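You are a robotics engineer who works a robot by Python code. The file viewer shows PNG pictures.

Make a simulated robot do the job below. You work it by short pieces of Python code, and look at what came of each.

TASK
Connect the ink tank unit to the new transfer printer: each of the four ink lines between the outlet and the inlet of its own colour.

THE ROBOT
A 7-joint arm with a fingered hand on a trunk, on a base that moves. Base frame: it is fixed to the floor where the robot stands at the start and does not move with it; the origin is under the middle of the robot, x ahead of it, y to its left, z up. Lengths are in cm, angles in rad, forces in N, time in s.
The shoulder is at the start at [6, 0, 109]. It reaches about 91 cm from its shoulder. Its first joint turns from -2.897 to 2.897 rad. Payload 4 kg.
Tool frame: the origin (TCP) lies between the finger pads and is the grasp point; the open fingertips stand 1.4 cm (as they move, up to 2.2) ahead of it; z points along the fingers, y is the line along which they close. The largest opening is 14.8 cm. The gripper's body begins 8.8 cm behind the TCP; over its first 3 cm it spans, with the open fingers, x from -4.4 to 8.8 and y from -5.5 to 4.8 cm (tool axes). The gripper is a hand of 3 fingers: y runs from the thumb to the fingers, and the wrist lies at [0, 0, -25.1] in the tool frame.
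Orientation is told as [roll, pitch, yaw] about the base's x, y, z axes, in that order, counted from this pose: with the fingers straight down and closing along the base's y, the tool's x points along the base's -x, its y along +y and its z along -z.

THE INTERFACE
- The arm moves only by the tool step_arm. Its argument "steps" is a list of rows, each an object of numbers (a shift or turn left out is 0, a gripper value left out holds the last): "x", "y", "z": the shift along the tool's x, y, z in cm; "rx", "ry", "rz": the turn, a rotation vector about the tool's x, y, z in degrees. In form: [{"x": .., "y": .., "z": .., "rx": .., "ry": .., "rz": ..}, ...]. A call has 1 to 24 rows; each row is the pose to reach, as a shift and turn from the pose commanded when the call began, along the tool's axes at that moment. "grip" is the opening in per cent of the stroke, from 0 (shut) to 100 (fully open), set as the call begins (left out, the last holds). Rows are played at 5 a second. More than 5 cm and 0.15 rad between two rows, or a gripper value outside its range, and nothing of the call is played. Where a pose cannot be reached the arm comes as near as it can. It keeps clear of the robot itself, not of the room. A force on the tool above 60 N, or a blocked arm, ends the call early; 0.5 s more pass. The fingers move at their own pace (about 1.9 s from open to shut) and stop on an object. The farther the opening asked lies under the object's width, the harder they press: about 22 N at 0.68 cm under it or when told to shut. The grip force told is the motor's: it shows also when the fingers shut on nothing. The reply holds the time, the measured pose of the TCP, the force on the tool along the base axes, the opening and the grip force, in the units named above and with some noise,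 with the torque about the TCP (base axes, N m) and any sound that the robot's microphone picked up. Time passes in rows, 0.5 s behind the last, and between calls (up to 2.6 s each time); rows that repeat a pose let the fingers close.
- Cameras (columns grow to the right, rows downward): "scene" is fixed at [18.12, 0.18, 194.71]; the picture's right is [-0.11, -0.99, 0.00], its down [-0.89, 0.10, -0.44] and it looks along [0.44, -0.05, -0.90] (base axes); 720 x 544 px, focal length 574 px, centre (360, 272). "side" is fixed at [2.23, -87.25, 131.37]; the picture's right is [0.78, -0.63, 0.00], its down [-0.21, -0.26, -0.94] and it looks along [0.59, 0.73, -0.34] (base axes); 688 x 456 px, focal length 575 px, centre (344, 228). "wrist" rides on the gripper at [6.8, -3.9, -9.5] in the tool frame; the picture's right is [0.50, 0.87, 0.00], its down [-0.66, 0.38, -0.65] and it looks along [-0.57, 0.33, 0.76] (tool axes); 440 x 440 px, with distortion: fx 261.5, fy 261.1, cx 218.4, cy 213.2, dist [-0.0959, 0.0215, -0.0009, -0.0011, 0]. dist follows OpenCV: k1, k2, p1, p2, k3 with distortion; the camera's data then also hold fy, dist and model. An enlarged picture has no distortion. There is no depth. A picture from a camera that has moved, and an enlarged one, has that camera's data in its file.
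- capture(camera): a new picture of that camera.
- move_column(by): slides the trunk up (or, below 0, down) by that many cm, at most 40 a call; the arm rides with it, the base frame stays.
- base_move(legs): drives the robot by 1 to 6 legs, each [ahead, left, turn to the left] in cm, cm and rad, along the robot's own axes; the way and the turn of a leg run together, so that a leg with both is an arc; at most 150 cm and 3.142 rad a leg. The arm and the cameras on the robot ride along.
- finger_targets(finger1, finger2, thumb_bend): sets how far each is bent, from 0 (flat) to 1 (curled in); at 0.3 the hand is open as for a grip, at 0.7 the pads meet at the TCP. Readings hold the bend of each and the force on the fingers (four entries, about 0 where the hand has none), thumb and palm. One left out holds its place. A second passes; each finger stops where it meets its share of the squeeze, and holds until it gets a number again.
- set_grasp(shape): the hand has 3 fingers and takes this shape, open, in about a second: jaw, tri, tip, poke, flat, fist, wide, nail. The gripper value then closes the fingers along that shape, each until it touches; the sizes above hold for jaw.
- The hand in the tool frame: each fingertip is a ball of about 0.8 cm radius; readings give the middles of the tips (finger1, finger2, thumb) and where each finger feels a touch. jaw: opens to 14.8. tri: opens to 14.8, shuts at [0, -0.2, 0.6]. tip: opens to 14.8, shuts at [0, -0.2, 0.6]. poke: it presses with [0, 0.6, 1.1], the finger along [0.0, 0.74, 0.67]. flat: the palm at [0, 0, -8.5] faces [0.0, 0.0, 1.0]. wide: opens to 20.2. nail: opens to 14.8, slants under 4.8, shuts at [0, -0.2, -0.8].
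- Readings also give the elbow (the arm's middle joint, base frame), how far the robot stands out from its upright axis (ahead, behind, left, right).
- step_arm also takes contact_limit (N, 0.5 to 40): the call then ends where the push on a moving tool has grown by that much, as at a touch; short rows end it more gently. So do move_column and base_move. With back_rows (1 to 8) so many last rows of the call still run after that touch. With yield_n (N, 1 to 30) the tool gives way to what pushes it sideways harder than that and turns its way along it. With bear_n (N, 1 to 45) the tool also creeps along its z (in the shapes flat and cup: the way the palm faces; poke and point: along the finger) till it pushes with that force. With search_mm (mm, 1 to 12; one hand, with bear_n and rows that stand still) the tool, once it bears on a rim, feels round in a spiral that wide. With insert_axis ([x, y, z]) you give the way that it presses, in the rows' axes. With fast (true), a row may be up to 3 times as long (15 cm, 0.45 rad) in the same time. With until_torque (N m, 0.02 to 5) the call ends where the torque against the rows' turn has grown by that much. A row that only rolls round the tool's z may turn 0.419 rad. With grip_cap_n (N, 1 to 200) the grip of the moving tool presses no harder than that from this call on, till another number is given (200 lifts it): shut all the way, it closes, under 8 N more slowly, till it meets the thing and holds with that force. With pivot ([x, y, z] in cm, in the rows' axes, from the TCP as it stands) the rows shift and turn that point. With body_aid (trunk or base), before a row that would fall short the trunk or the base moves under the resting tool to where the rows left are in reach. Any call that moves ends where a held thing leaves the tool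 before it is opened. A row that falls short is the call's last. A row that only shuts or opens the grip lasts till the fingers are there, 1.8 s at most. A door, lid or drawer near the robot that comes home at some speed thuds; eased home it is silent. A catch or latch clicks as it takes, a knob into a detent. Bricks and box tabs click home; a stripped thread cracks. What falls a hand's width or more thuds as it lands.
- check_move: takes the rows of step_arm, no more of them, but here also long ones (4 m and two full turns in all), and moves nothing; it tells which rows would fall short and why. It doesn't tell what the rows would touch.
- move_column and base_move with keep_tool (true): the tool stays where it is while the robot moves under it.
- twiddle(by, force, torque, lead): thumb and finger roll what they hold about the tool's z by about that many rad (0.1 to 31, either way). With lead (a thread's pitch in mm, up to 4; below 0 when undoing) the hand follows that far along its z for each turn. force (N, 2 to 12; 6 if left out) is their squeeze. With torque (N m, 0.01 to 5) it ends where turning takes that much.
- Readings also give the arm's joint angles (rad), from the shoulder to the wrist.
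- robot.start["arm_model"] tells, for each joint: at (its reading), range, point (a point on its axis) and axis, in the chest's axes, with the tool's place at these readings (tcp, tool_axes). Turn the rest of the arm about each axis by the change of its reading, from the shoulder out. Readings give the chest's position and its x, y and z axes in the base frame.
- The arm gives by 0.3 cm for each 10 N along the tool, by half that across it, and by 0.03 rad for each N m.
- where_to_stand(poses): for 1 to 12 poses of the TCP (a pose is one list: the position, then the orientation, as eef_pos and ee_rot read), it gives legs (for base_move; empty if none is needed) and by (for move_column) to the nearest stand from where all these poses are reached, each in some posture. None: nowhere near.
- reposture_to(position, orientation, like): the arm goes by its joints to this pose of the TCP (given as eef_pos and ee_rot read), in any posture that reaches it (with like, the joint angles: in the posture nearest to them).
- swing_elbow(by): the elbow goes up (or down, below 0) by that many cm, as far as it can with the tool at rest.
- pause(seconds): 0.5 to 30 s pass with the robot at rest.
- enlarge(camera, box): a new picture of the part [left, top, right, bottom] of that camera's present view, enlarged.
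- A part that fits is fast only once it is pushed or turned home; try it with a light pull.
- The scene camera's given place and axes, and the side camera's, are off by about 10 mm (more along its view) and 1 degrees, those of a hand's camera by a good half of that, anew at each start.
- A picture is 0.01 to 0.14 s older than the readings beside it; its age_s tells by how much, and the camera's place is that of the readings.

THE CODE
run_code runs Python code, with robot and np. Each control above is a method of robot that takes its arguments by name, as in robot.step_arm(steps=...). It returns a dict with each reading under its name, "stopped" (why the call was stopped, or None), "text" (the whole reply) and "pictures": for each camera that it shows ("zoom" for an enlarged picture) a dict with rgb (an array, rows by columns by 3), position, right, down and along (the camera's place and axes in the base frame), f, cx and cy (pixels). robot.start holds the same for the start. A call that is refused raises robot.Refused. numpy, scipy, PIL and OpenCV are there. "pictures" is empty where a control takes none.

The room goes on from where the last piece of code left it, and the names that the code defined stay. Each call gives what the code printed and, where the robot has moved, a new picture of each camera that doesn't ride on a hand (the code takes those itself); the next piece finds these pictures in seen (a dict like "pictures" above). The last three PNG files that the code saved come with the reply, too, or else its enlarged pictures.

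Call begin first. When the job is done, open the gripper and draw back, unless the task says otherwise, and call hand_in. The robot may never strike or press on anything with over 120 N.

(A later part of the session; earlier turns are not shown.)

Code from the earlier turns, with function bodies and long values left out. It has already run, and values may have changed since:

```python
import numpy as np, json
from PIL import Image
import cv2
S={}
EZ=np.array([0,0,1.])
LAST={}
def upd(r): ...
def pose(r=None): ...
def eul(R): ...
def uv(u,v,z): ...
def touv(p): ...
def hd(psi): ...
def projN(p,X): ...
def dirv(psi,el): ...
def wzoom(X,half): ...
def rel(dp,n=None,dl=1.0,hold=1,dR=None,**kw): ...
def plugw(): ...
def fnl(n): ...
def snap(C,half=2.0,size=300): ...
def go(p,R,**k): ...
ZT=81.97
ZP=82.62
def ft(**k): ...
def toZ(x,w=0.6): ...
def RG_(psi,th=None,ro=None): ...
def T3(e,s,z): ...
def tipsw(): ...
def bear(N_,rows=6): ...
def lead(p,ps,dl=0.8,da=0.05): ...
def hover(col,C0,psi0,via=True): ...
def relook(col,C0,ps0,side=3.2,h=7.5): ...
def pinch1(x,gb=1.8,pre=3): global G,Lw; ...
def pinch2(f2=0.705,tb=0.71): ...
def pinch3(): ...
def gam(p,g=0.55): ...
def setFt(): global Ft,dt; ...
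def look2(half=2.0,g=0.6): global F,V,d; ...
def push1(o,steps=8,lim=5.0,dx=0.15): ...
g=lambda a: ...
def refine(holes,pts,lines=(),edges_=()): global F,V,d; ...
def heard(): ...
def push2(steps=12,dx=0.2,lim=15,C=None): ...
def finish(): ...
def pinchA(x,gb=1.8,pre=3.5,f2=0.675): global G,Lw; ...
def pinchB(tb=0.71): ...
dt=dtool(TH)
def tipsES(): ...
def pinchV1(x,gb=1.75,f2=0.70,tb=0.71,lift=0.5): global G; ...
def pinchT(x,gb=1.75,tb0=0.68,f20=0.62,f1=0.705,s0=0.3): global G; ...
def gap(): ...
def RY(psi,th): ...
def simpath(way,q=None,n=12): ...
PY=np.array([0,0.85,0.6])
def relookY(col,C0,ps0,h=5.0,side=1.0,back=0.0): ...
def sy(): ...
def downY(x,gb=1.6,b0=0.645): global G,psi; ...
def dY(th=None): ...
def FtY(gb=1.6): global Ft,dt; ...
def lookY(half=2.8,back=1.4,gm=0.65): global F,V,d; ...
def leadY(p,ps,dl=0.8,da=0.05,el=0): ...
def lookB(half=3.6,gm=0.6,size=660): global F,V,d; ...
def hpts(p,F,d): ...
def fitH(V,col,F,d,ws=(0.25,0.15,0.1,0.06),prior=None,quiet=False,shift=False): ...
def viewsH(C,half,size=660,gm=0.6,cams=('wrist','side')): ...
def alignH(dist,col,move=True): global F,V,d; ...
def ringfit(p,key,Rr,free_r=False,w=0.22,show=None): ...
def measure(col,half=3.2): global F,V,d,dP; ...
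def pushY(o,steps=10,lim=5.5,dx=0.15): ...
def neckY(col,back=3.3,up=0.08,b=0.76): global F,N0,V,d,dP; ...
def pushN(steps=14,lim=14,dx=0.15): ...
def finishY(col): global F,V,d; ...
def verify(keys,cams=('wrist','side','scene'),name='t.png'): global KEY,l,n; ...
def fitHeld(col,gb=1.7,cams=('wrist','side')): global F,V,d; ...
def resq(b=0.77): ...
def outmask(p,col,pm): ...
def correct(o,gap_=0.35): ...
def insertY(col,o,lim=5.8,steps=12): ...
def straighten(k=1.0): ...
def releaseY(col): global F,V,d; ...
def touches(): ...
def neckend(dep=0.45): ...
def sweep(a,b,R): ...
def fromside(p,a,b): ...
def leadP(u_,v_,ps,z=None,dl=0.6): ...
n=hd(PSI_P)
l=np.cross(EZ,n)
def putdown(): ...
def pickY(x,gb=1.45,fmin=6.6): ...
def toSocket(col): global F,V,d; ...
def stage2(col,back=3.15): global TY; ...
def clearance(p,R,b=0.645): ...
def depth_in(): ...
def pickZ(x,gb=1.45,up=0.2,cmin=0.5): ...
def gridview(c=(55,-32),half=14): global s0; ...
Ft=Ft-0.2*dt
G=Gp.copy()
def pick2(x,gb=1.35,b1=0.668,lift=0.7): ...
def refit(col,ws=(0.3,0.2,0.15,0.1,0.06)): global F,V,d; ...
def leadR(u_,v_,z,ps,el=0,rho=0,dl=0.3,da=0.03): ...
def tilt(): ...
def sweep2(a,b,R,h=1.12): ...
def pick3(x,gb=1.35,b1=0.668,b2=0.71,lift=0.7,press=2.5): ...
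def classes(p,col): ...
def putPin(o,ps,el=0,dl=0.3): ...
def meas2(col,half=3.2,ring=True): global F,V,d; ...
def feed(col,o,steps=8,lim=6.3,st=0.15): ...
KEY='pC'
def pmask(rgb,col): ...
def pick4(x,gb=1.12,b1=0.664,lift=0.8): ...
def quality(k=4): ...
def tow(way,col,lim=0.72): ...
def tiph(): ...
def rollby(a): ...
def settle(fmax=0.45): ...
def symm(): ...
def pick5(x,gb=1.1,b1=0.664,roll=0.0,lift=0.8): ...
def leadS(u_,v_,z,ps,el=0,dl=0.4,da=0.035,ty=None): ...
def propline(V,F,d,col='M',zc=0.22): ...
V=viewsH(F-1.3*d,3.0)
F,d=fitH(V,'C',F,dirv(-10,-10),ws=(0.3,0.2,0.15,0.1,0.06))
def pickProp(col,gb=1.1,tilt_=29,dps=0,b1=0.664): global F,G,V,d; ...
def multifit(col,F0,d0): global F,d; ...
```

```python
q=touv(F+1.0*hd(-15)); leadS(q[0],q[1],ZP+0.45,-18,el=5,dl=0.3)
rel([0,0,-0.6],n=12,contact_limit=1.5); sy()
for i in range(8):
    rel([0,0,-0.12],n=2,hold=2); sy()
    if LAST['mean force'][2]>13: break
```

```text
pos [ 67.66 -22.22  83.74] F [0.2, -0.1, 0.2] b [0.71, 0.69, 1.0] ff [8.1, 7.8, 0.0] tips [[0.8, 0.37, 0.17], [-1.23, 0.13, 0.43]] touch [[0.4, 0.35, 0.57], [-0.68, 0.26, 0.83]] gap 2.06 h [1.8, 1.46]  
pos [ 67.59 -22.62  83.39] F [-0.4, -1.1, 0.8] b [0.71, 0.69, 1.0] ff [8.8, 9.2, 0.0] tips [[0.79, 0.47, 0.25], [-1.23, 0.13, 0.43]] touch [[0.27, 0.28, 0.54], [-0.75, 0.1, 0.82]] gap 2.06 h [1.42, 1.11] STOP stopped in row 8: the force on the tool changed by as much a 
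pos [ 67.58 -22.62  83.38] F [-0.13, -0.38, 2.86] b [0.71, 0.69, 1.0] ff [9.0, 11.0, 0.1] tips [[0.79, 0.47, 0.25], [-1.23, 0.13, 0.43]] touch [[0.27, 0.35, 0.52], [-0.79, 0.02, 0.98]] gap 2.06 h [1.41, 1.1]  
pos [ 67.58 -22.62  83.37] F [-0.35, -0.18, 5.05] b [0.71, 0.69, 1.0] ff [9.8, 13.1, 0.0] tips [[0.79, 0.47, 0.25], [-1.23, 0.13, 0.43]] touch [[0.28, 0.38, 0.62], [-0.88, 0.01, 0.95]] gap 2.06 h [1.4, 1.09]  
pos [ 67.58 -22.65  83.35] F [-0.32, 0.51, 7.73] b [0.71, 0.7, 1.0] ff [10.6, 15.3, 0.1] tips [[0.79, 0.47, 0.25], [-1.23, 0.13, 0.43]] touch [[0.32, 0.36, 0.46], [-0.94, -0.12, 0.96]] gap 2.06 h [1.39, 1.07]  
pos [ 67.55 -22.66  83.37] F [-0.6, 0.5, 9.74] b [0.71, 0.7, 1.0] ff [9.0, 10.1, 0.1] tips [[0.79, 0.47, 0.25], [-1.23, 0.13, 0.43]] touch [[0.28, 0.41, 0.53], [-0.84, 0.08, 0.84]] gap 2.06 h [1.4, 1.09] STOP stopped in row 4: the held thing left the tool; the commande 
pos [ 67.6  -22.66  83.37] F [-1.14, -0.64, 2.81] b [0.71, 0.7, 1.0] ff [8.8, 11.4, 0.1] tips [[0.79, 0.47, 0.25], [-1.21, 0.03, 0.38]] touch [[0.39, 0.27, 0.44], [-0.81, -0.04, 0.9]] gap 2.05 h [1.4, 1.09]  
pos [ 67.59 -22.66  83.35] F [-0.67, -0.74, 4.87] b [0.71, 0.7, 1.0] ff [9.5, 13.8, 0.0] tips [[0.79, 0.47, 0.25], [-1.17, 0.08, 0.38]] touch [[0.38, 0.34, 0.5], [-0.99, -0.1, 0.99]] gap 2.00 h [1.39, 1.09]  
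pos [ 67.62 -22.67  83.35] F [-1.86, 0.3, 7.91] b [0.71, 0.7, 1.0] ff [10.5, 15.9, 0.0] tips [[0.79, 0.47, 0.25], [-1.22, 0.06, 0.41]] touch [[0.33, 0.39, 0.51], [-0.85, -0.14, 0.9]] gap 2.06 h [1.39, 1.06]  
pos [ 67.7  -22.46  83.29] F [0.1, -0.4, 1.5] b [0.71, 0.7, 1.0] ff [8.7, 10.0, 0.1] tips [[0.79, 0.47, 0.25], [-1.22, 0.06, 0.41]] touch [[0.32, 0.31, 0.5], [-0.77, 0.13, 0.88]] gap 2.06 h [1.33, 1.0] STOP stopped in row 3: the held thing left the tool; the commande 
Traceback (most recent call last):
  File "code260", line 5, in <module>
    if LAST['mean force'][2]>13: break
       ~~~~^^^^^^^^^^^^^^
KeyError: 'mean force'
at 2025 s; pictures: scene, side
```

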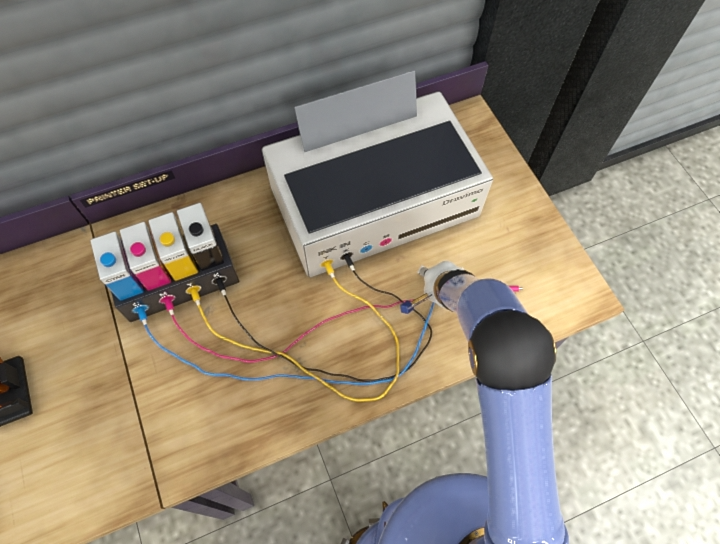

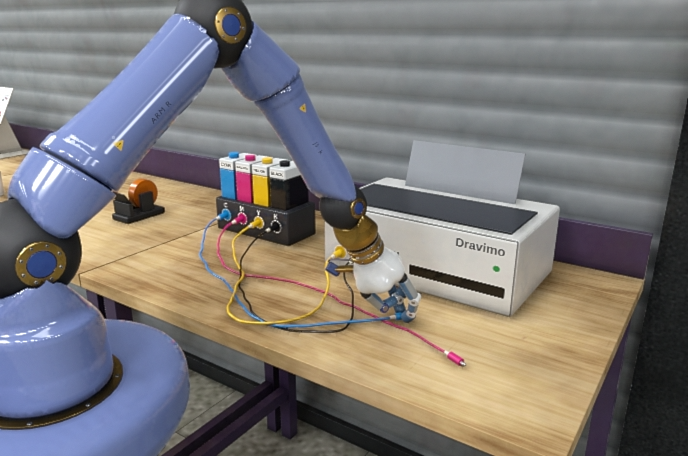

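```python
rel([0,0,1.0],n=3,hold=3); sy(); upd(robot.pause(seconds=0.5)); F,d=plugw(); V=viewsH(F-1.3*d,3.0); multifit('C',F,d)
leadS(63,-37,ZP+0.7,-10,el=3); leadS(65,-33.5,ZP+0.7,0,el=3); quality(2)
refit('C'); gridview((55,-30),half=12)
```

```text
pos [ 67.71 -22.56  84.37] F [0.15, 0.24, 0.27] b [0.71, 0.7, 1.0] ff [7.9, 7.8, 0.0] tips [[0.79, 0.47, 0.25], [-1.22, 0.06, 0.41]] touch [[0.32, 0.27, 0.46], [-0.74, 0.09, 0.79]] gap 2.06 h [2.41, 2.08]  
fitH [ 69.16 -23.17  83.58 -22.16   2.01] sd [0.01 0.01 0.01 0.31 0.31] n [46, 34] pin tip (ahead,left,up) [ -9.56 -13.72  -2.85]
pinch 1.12 behind the front, axis 0.66 under the tips tilt 27.0 yaw -15.7
pos [ 69.23 -18.11  83.93] F [0.2, 0.7, -0.3] b [0.71, 0.7, 1.0] ff [8.0, 8.0, 0.0] tips [[0.79, 0.47, 0.25], [-1.22, 0.06, 0.41]] touch [[0.3, 0.29, 0.51], [-0.66, 0.11, 0.77]] gap 2.06 h [1.98, 1.63]  
pos [ 70.03 -14.46  84.05] F [0.0, -0.3, 0.2] b [0.71, 0.7, 1.0] ff [7.9, 8.0, 0.1] tips [[0.79, 0.47, 0.25], [-1.13, 0.03, 0.42]] touch [[0.29, 0.26, 0.53], [-0.66, 0.07, 0.82]] gap 1.98 h [2.09, 1.74]  
touch below tips [0.34 0.26] sep 1.00 forces [7.95 8.1 ] tips [[0.79, 0.47, 0.25], [-1.13, 0.03, 0.42]]
fitH [ 71.67 -14.46  83.27   0.43   2.63] sd [0.01 0.01 0.01 0.23 0.25] n [46, 42] pin tip (ahead,left,up) [-4.52 -5.75 -3.15]
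pinch 1.20 behind the front, axis 0.67 under the tips tilt 27.2 yaw -15.4
at 2034 s; pictures: scene, side, loc.png, t.png
```

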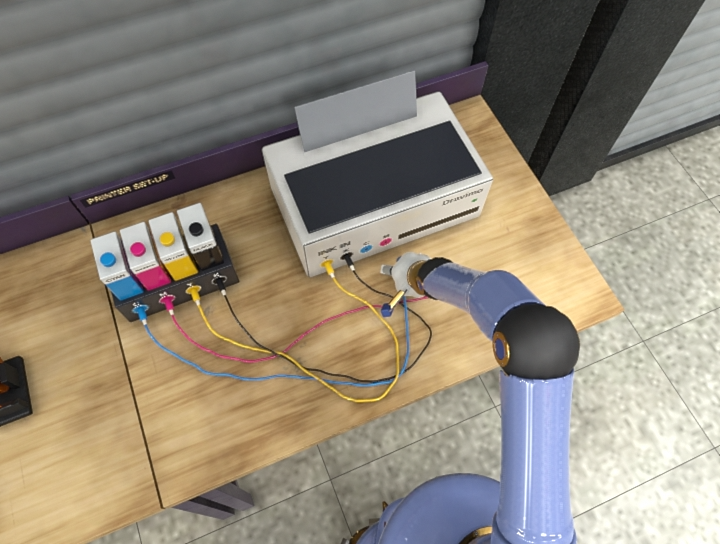

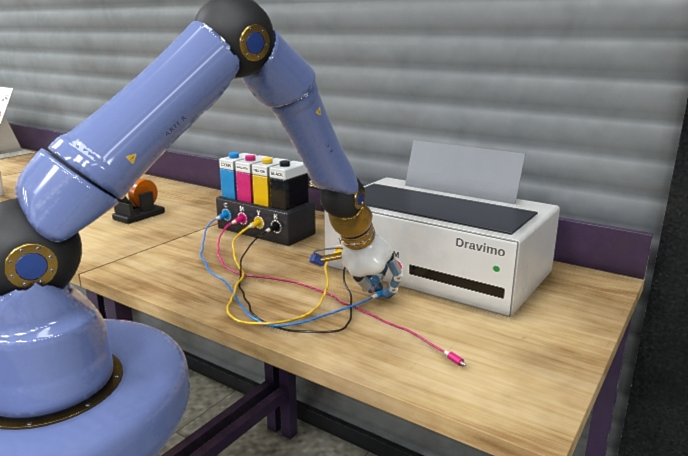

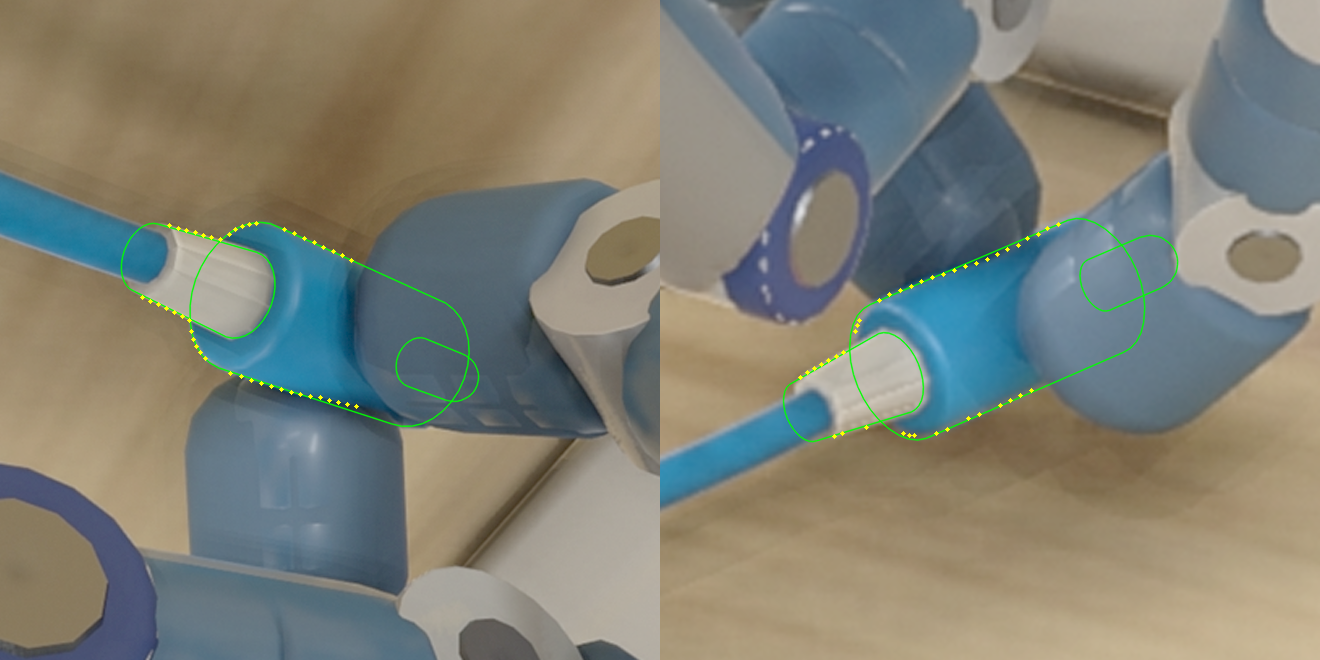

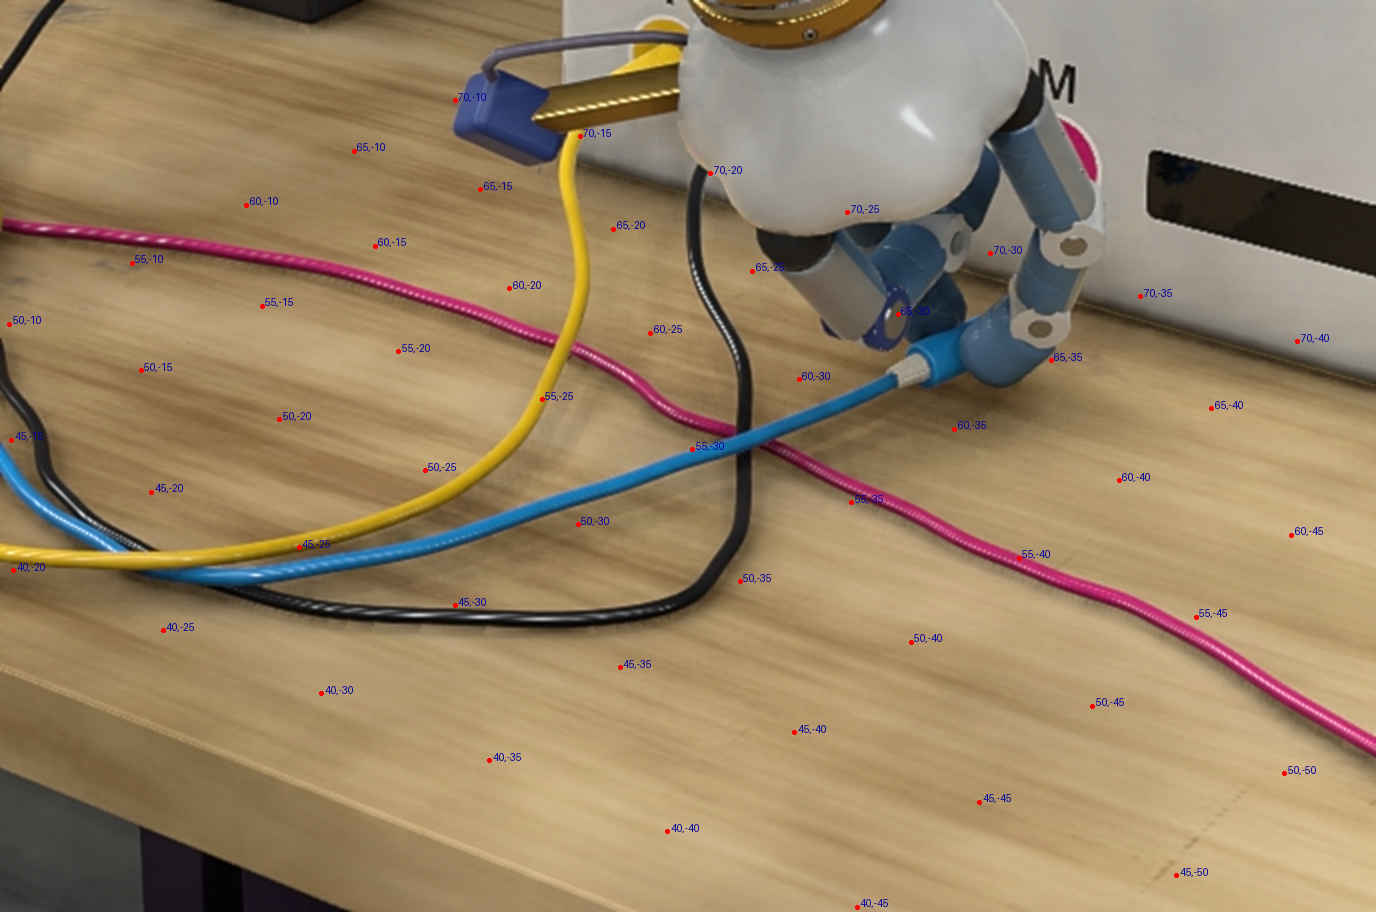

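```python
def clear_at(ps,el=0,depth=0.3):
    yaw=np.degrees(np.arctan2(dt[0],np.hypot(dt[1],dt[2]))); tl=np.degrees(np.arctan2(dt[2],dt[1]))
    R=RY(ps-yaw,tl+el); p=S[KEY]+depth*n-R@(Ft+0.9*dt); return clearance(p,R,b=0.70)
for ps in (16.4,13,10,7): print(ps,[clear_at(ps,el) for el in (0,3,6)])
print(Ft,dt)
```

```text
16.4 [np.float64(-0.1), np.float64(-0.0), np.float64(0.1)]
13 [np.float64(-0.0), np.float64(0.1), np.float64(0.2)]
10 [np.float64(0.1), np.float64(0.2), np.float64(0.3)]
7 [np.float64(0.1), np.float64(0.3), np.float64(0.4)]
[-0.45  0.98  1.46] [-0.27  0.86  0.44]
at 2034 s; pictures: none, as the robot has not moved
```

```python
leadS(65.5,-31,ZP+2.2,7,el=5); q,f=quality(2)
if q<0.55:
    leadS(66.2,-27.9,S[KEY][2],12,el=2); quality(2)
refit('C')
w=wzoom(S['pM'],2.0); w['raw']=w['rgb']; print(ringfit(w,'pM',1.40)[0]['position']-w['position'])
```

```text
pos [ 69.8  -12.29  85.45] F [0.2, -0.9, -0.7] b [0.71, 0.7, 1.0] ff [7.8, 7.9, 0.0] tips [[0.79, 0.47, 0.25], [-1.18, 0.04, 0.39]] touch [[0.33, 0.42, 0.52], [-0.78, 0.1, 0.8]] gap 2.02 h [3.52, 3.17]  
touch below tips [0.29 0.32] sep 1.08 forces [7.95 7.9 ] tips [[0.79, 0.47, 0.25], [-1.18, 0.04, 0.39]]
pos [69.57 -9.35 87.3 ] F [-0.1, 0.6, -0.9] b [0.71, 0.7, 1.0] ff [7.9, 7.9, 0.1] tips [[0.79, 0.47, 0.25], [-1.11, -0.02, 0.48]] touch [[0.31, 0.41, 0.58], [-0.72, 0.07, 0.85]] gap 1.98 h [5.35, 4.9]  
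touch below tips [0.32 0.15] sep 1.06 forces [7.95 7.9 ] tips [[0.79, 0.47, 0.25], [-1.11, -0.02, 0.48]]
fitH [71.02 -8.91 86.64 12.25  2.92] sd [0.01 0.01 0.01 0.27 0.26] n [43, 37] pin tip (ahead,left,up) [-3.55 -0.07  0.22]
pinch 1.08 behind the front, axis 0.50 under the tips tilt 26.4 yaw -15.4
ring pM [-0.1  -0.03 -0.  ] 13
[0.05 0.06 0.06]
at 2040 s; pictures: scene, side, loc.png
```

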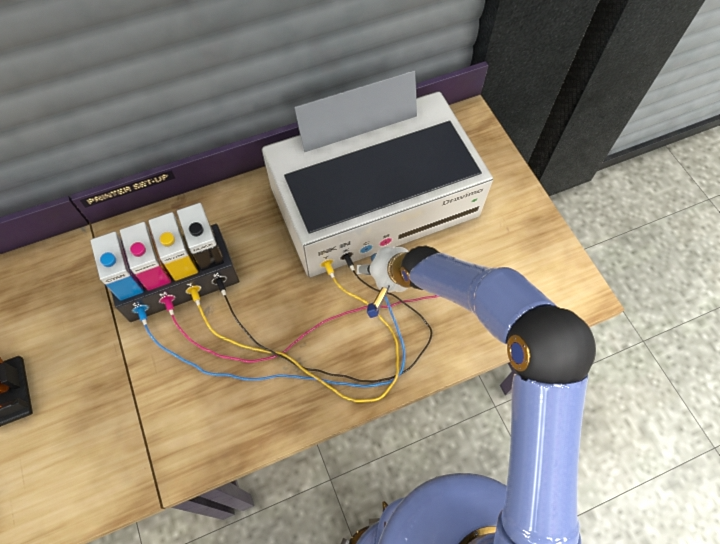

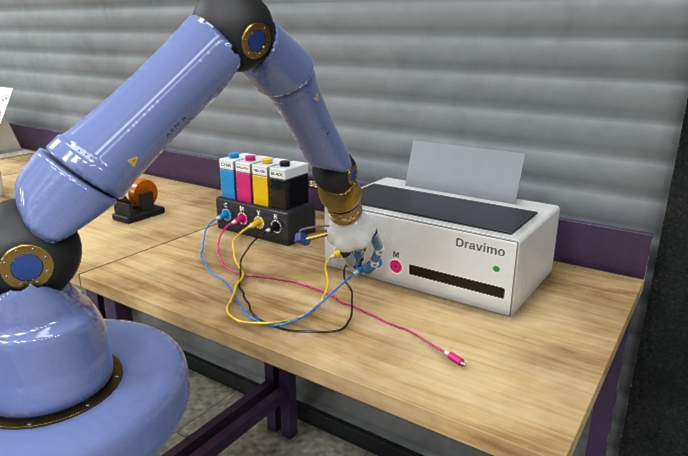

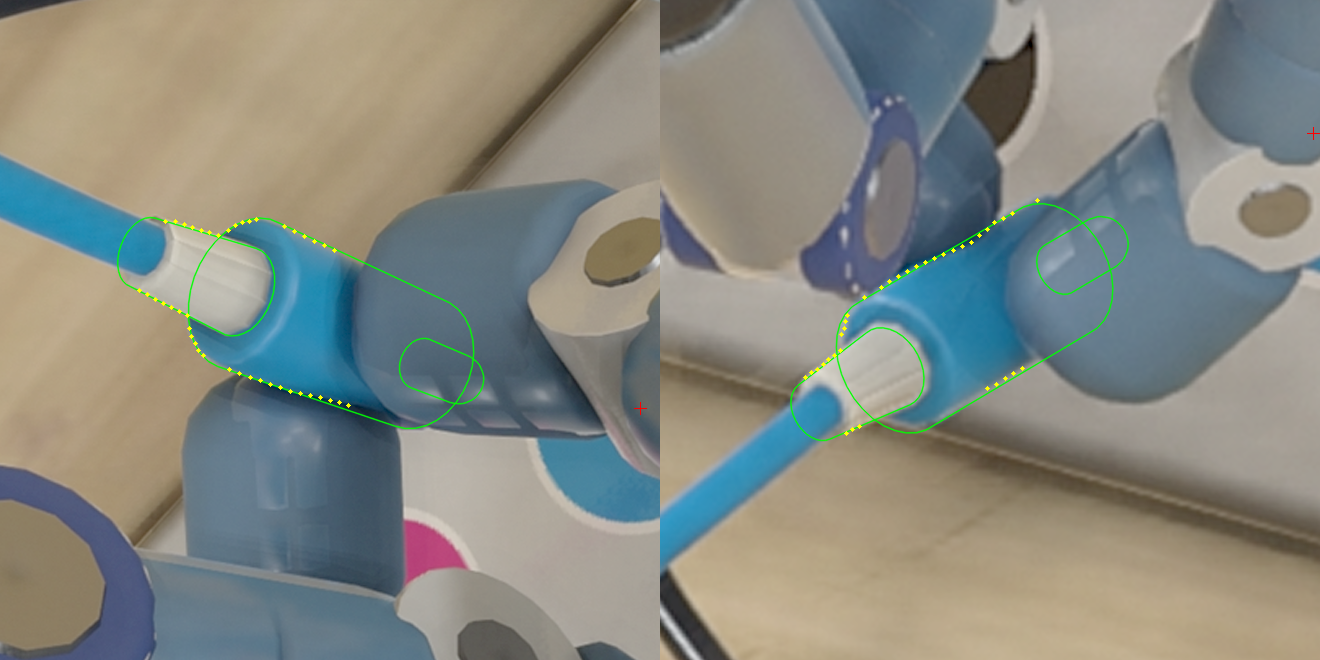

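```python
putPin([-0.8,0,0],12,el=3); o=meas2('C'); print(o)
Vr=[ringfit(p,KEY,1.40)[0] for p in V]; print(Vr[0]['position']-V[0]['position'])
Fr,dr_=fitH(Vr,'C',F,d)
```

```text
clear 1.1 at 3 mm -0.0
pos [72.43 -8.37 87.13] F [-0.49, -0.31, -0.11] b [0.71, 0.7, 1.0] ff [8.0, 7.9, 0.0] tips [[0.79, 0.47, 0.25], [-1.11, -0.02, 0.48]] touch [[0.3, 0.43, 0.61], [-0.78, 0.26, 0.73]] gap 1.98 h [5.17, 4.73]  
fitH [73.95 -8.04 86.4  10.79  2.88] sd [0.01 0.01 0.01 0.35 0.31] n [46, 47] pin tip (ahead,left,up) [-0.5  -0.09 -0.02]
[-0.5  -0.09 -0.02]
ring pC [0.04 0.04 0.  ] 30
ring pC [-0.   -0.01  0.  ] 25
[-0.03 -0.01 -0.05]
fitH [73.89 -8.02 86.39 11.27  3.21] sd [0.01 0.01 0.01 0.3  0.34] n [45, 47] pin tip (ahead,left,up) [-0.55 -0.04 -0.02]
at 2043 s; pictures: scene, side, loc.png
```

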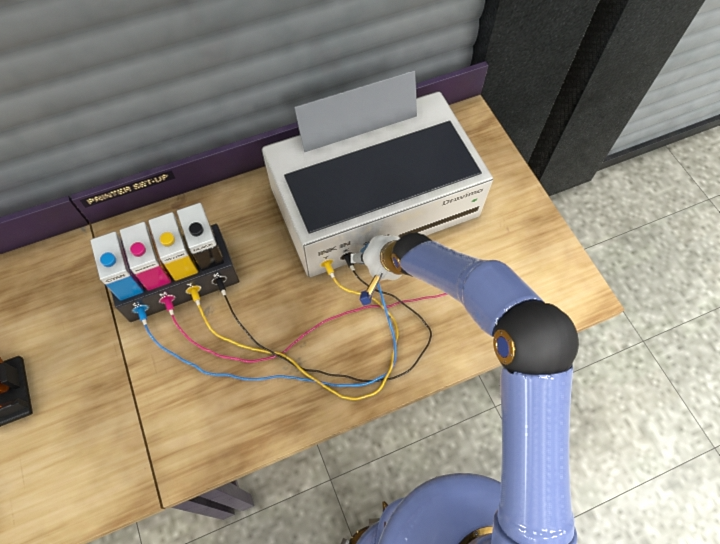

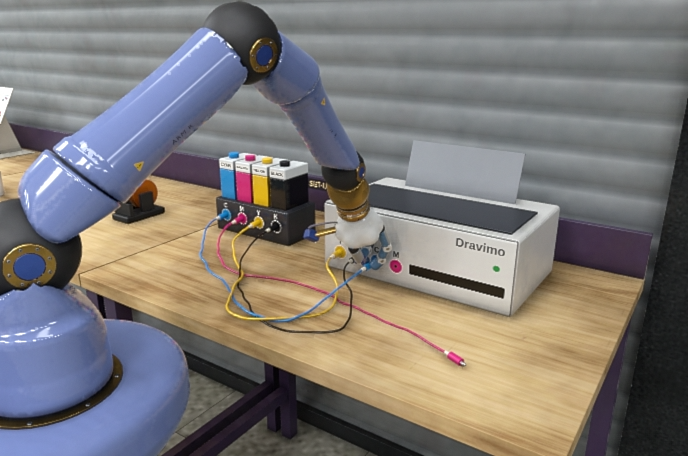

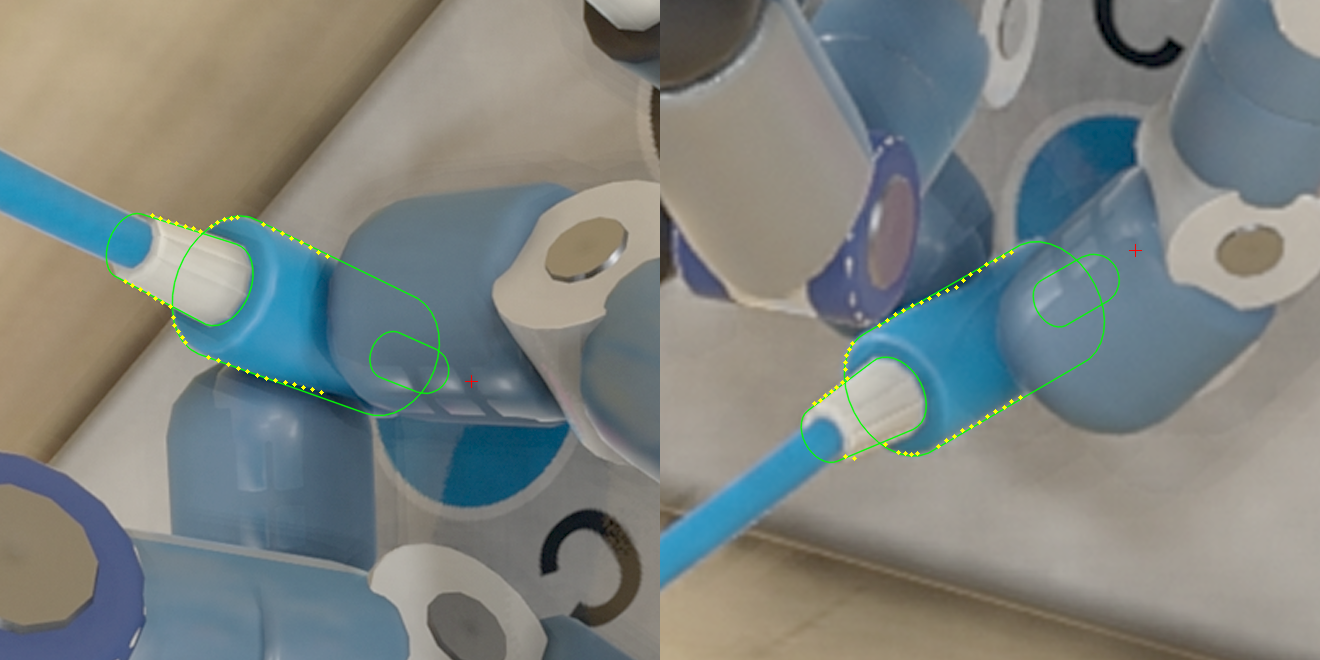

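```python
o=np.array([-0.53,-0.06,-0.02])
rel(-o[1]*l-o[2]*EZ+(-o[0]-0.2)*n,n=3,hold=3,contact_limit=3); o=meas2('C'); print(o)
o=feed('C',o,steps=6,lim=4.5)
```

```text
fitH [74.11 -7.83 86.48 11.39  4.17] sd [0.01 0.01 0.01 0.29 0.3 ] n [45, 45] pin tip (ahead,left,up) [-0.28  0.08  0.09]
[-0.28  0.08  0.09]
0 [-0.15 -0.14 -0.2 ] [7.9, 7.9] tcp [-2.6   0.09  0.67] 
fitH [74.23 -7.92 86.48 11.64  3.9 ] sd [0.01 0.01 0.02 0.37 0.38] n [48, 47] pin tip (ahead,left,up) [-0.2  -0.03  0.08]
1 [-0.06 -0.04  0.3 ] [7.7, 8.0] tcp [-2.49  0.42  0.57] 
fitH [74.37 -7.66 86.32  9.2   6.43] sd [0.01 0.01 0.01 0.26 0.29] n [46, 42] pin tip (ahead,left,up) [ 0.    0.14 -0.04]
2 [-1.6   0.72  0.36] [8.6, 8.0] tcp [-2.41  0.3   0.56] 
fitH [74.38 -7.72 86.36  9.66  7.22] sd [0.01 0.01 0.01 0.27 0.28] n [45, 45] pin tip (ahead,left,up) [-0.    0.09  0.01]
touch [-1.99  0.86  0.27]
touch [-1.9  -0.2  -0.07]
at 2048 s; pictures: scene, side, loc.png
```

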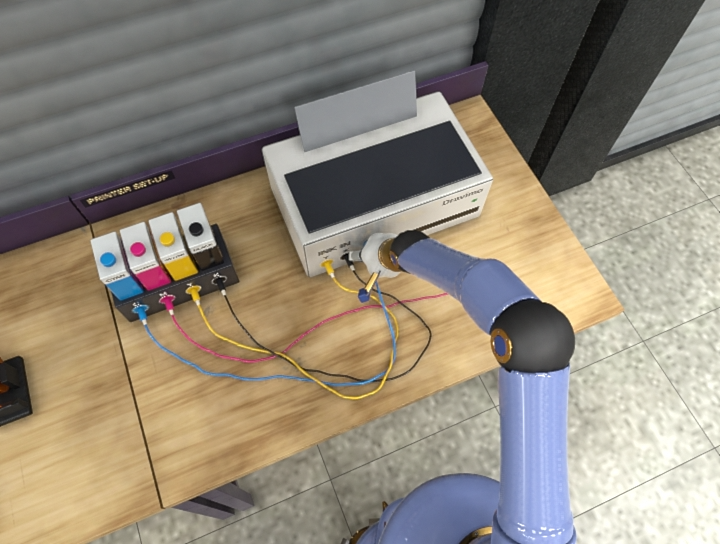

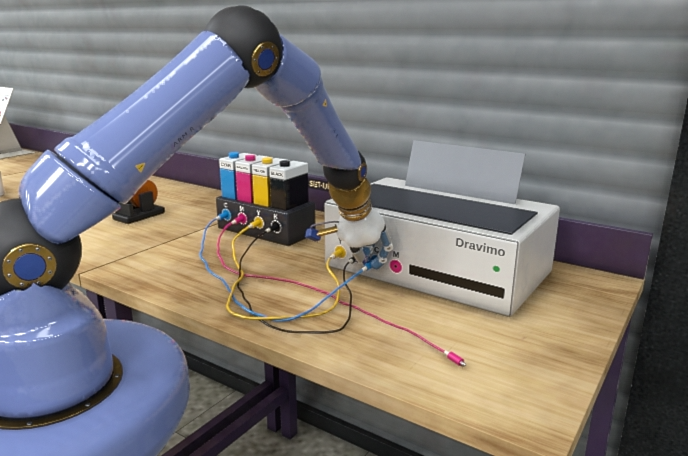

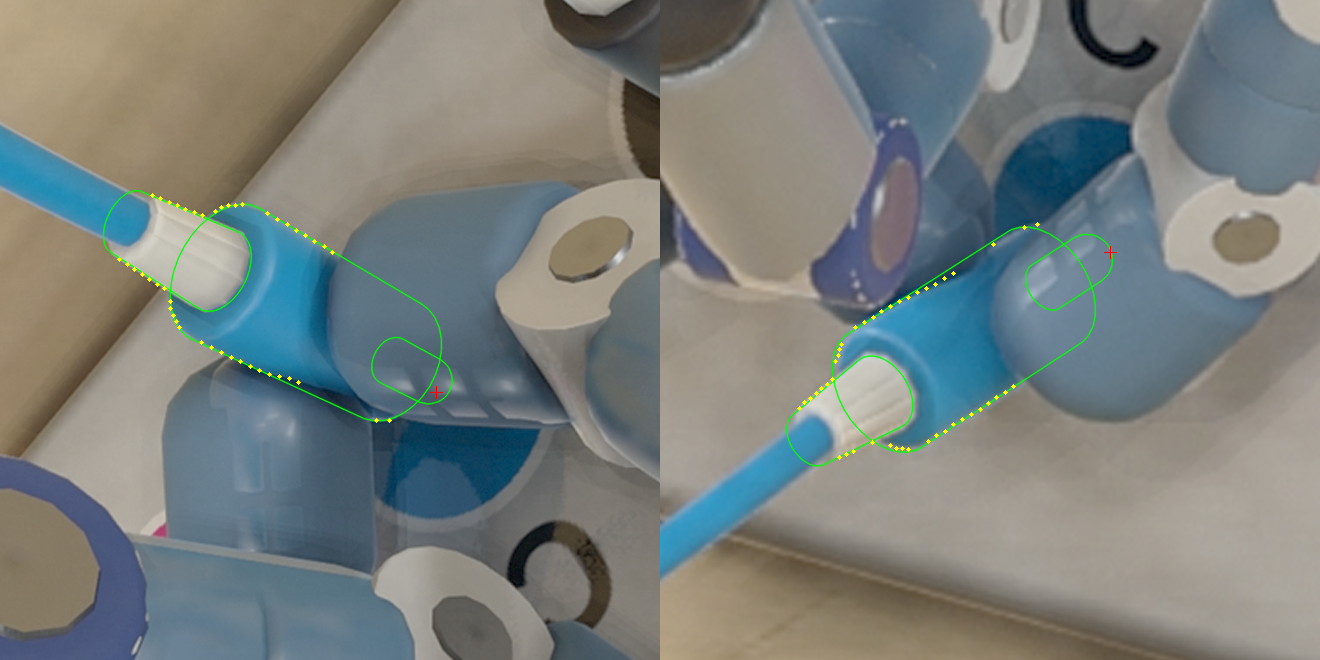

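```python
rel(-0.22*l+0.17*EZ+0.05*n,n=3,hold=3); P=pose()[0]-S[KEY]; print(fnl(n),np.array([P@n,P@l,P[2]])); o=meas2('C')
```

```text
[-2.12  1.98  0.2 ] [-2.3   0.04  0.79]
fitH [74.44 -7.87 86.44 14.32  4.11] sd [0.01 0.01 0.01 0.36 0.35] n [47, 50] pin tip (ahead,left,up) [ 0.03 -0.    0.04]
at 2050 s; pictures: scene, side, loc.png
```

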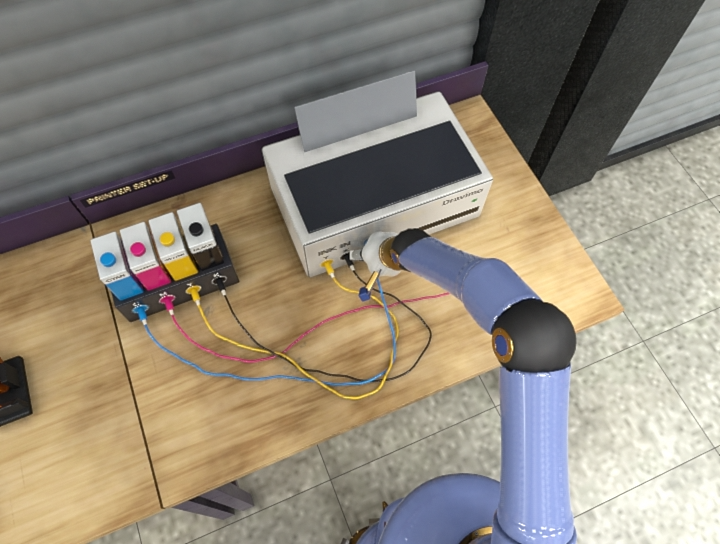

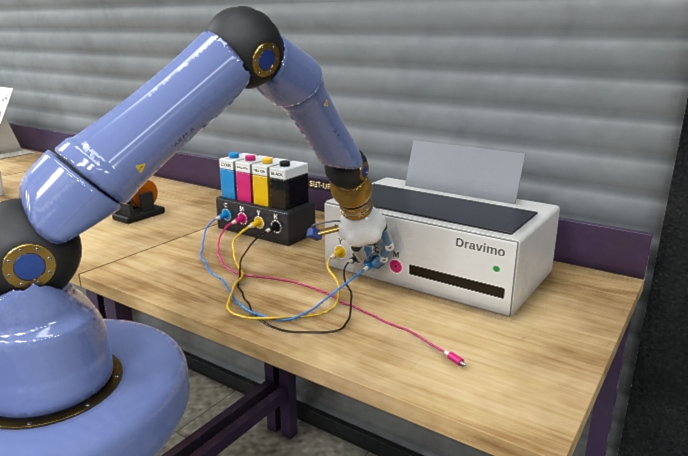

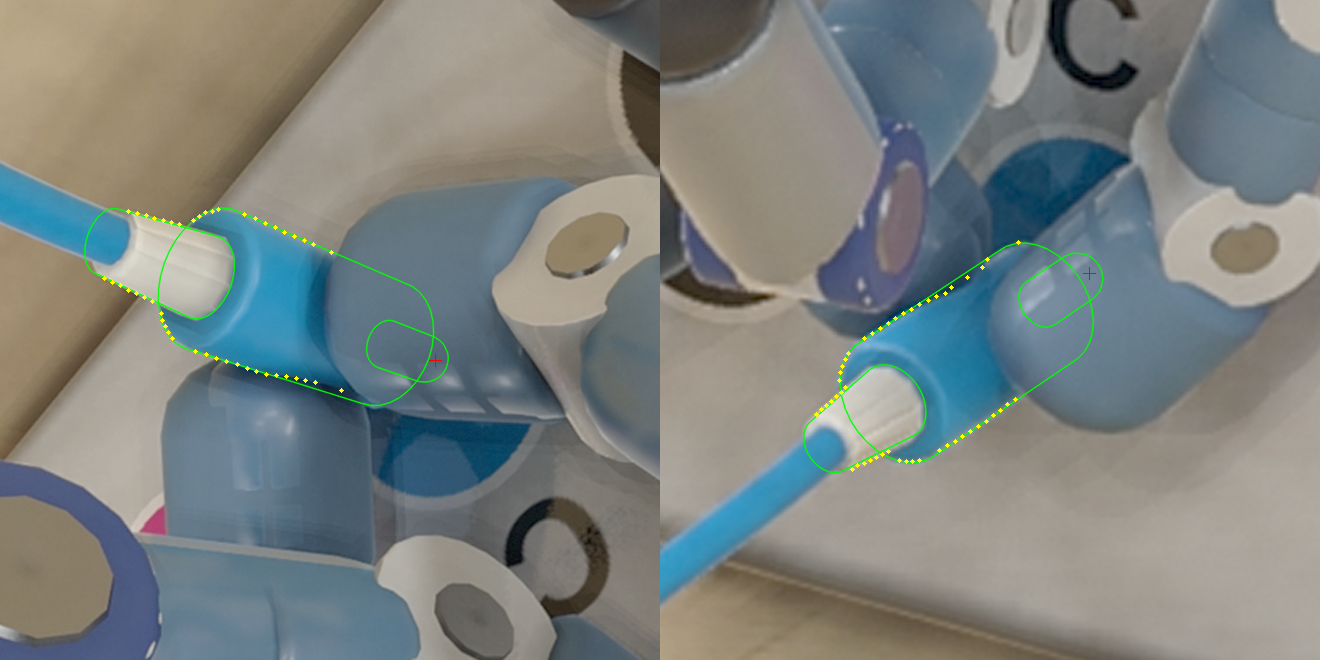

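```python
o=feed('C',o,steps=6,lim=7.5)
```

```text
0 [-2.46  1.23  0.01] [9.4, 7.9] tcp [-2.25  0.06  0.8 ] 
fitH [74.46 -7.84 86.43 13.96  3.98] sd [0.01 0.01 0.01 0.3  0.3 ] n [48, 45] pin tip (ahead,left,up) [0.05 0.01 0.03]
1 [-3.38  2.04  0.2 ] [9.6, 7.9] tcp [-2.16  0.12  0.79] 
fitH [74.44 -7.78 86.36 12.16  3.99] sd [0.01 0.01 0.01 0.21 0.27] n [46, 41] pin tip (ahead,left,up) [ 0.04  0.05 -0.04]
2 [-3.88  2.51  1.37] [11.2, 8.2] tcp [-1.91  0.21  0.78] 
fitH [74.58 -7.66 86.28  9.9   8.01] sd [0.01 0.01 0.01 0.18 0.26] n [48, 45] pin tip (ahead,left,up) [ 0.2   0.09 -0.06]
touch [-1.19  0.83  0.2 ]
touch [-1.39 -0.33 -0.35]
at 2053 s; pictures: scene, side, loc.png
```

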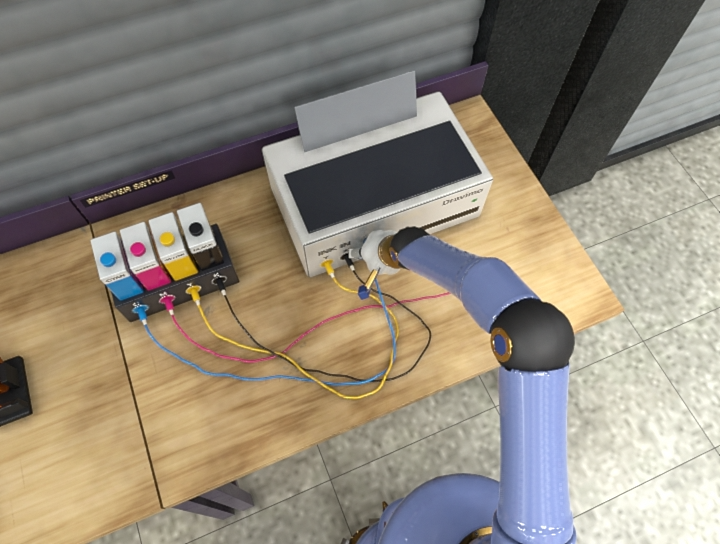

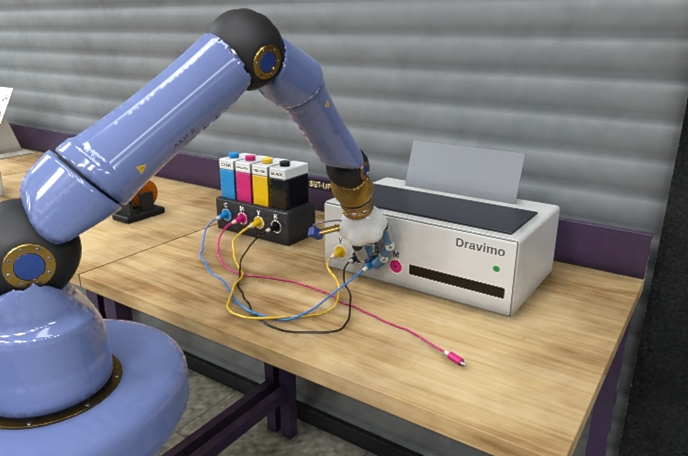

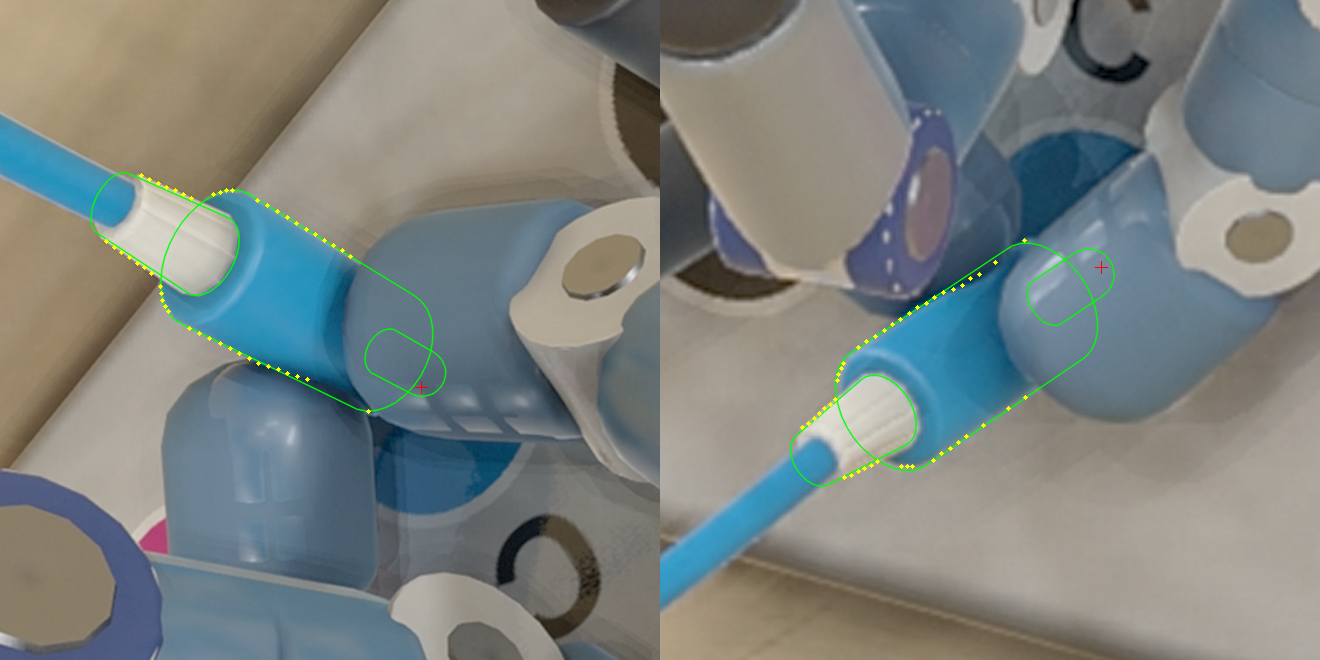

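```python
depth_in()
rel(-0.16*l+0.2*EZ+0.03*n,n=3,hold=3); P=pose()[0]-S[KEY]; print(fnl(n),np.array([P@n,P@l,P[2]]),LAST['finger forces'][:2]); o=meas2('C'); depth_in(); touches()
```

```text
pinch 0.89 behind the front, axis 0.90 under the tips tilt 20.8 yaw -17.2
[-3.96  3.19 -0.53] [-1.88  0.04  0.78] [11.4, 7.9]
fitH [74.47 -7.74 86.35  9.69  5.12] sd [0.01 0.01 0.01 0.19 0.26] n [48, 45] pin tip (ahead,left,up) [ 0.08  0.04 -0.03]
pinch 0.96 behind the front, axis 0.84 under the tips tilt 23.8 yaw -17.6
touch [-1.11  0.73  0.11]
touch [-1.46 -0.41 -0.42]
at 2055 s; pictures: scene, side, loc.png
```

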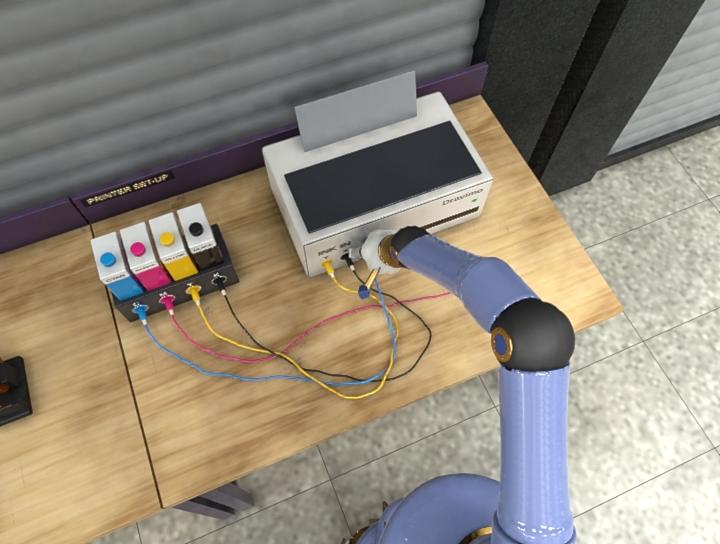

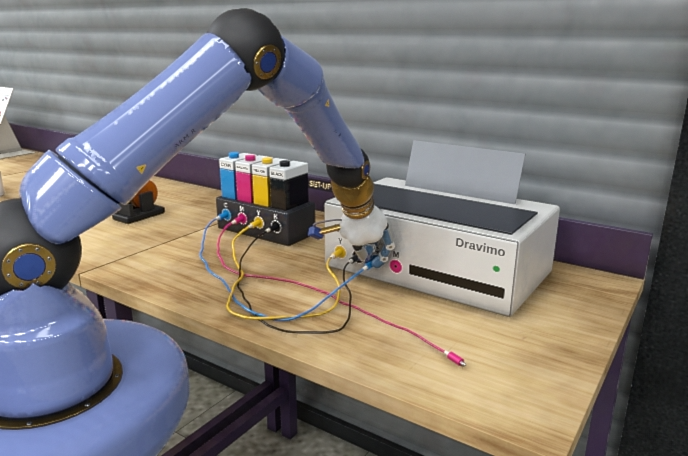

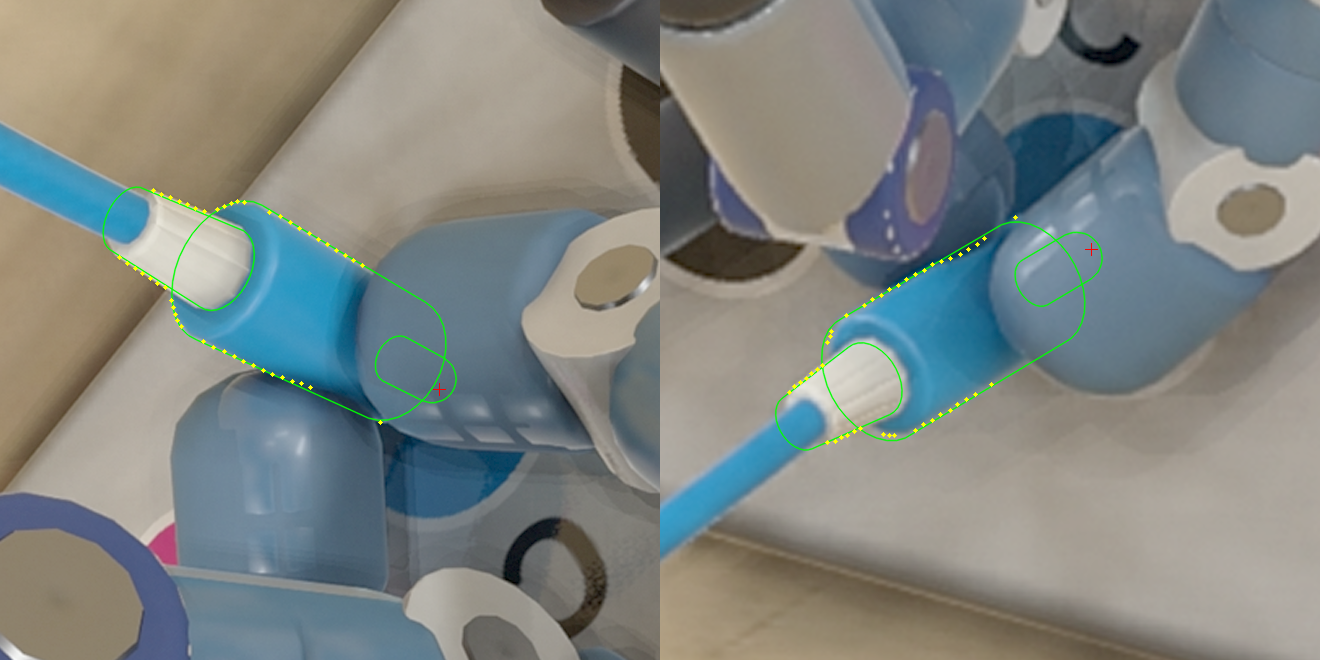

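```python
rel(0.15*l-0.3*n,n=3,hold=1); print(fnl(n),LAST['finger forces'][:2])
rel(-1.0*n-0.1*EZ,n=5,hold=1); sy()
leadS(66.5,-30,ZP+1.5,6,ty=28,dl=0.5)
leadS(65.5,-32.5,ZP+0.5,2,ty=27,dl=0.5)
putdown(); rel([0,0,2.5],n=3); sy()
C0=uv(64.3,-32.2,ZP); ft(finger1=0.645,finger2=0.645); x=relookY('C',C0,2,h=5.0,side=1.3,back=0.3)
```

```text
[-0.01  2.09 -1.6 ] [10.1, 7.6]
pos [72.36 -8.45 87.3 ] F [0.2, -0.4, 0.4] b [0.7, 0.72, 1.0] ff [7.3, 7.4, 0.1] tips [[0.68, 0.82, 0.25], [-0.77, -0.34, 0.23]] touch [[0.57, 0.4, 1.07], [-0.45, -0.06, 1.03]] gap 1.86 h [5.51, 4.96]  
pos [ 71.18 -11.11  84.94] F [-0.6, -0.8, -0.3] b [0.7, 0.72, 1.0] ff [7.4, 7.3, 0.0] tips [[0.68, 0.82, 0.25], [-0.77, -0.34, 0.23]] touch [[0.76, 0.39, 1.13], [-0.37, -0.03, 1.08]] gap 1.86 h [3.13, 2.61]  
pos [ 70.75 -13.74  84.2 ] F [-0.4, 0.0, -0.3] b [0.7, 0.72, 1.0] ff [7.3, 7.4, 0.0] tips [[0.68, 0.82, 0.25], [-0.77, -0.34, 0.23]] touch [[0.69, 0.17, 1.13], [-0.33, -0.11, 1.08]] gap 1.86 h [2.37, 1.88]  
pos [ 70.76 -13.76  83.62] F [0.1, -0.6, 2.0] b [0.7, 0.72, 1.0] ff [7.9, 7.5, 0.0] tips [[0.68, 0.82, 0.25], [-0.77, -0.34, 0.23]] touch [[0.69, 0.37, 1.05], [-0.39, -0.2, 0.99]] gap 1.86 h [1.79, 1.3] STOP stopped in row 7: the force on the tool changed by as much a 
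pos [ 70.77 -13.76  83.58] F [0.19, -0.15, -0.01] b [0.64, 0.64, 1.0] ff [0.0, 0.0, 0.0] tips [[1.71, 1.08, 0.6], [-1.65, 0.81, 0.63]] touch [None, None] gap 3.37 h [1.55, 1.42]  
pos [ 70.81 -13.77  88.29] F [-0.4, 0.3, -0.5] b [0.64, 0.64, 1.0] ff [0.1, 0.0, 0.0] tips [[1.56, 0.93, 0.66], [-1.65, 0.81, 0.63]] touch [None, None] gap 3.21 h [6.14, 6.14]  
plug C [ 72.02 -13.27  82.47   4.4   -0.  ] iou 0.74 sd [0.02 0.01 0.02 0.17 0.  ]
front at [ 65.57 -32.24  82.62]
at 2069 s; pictures: scene, side, w.png, loc.png
```

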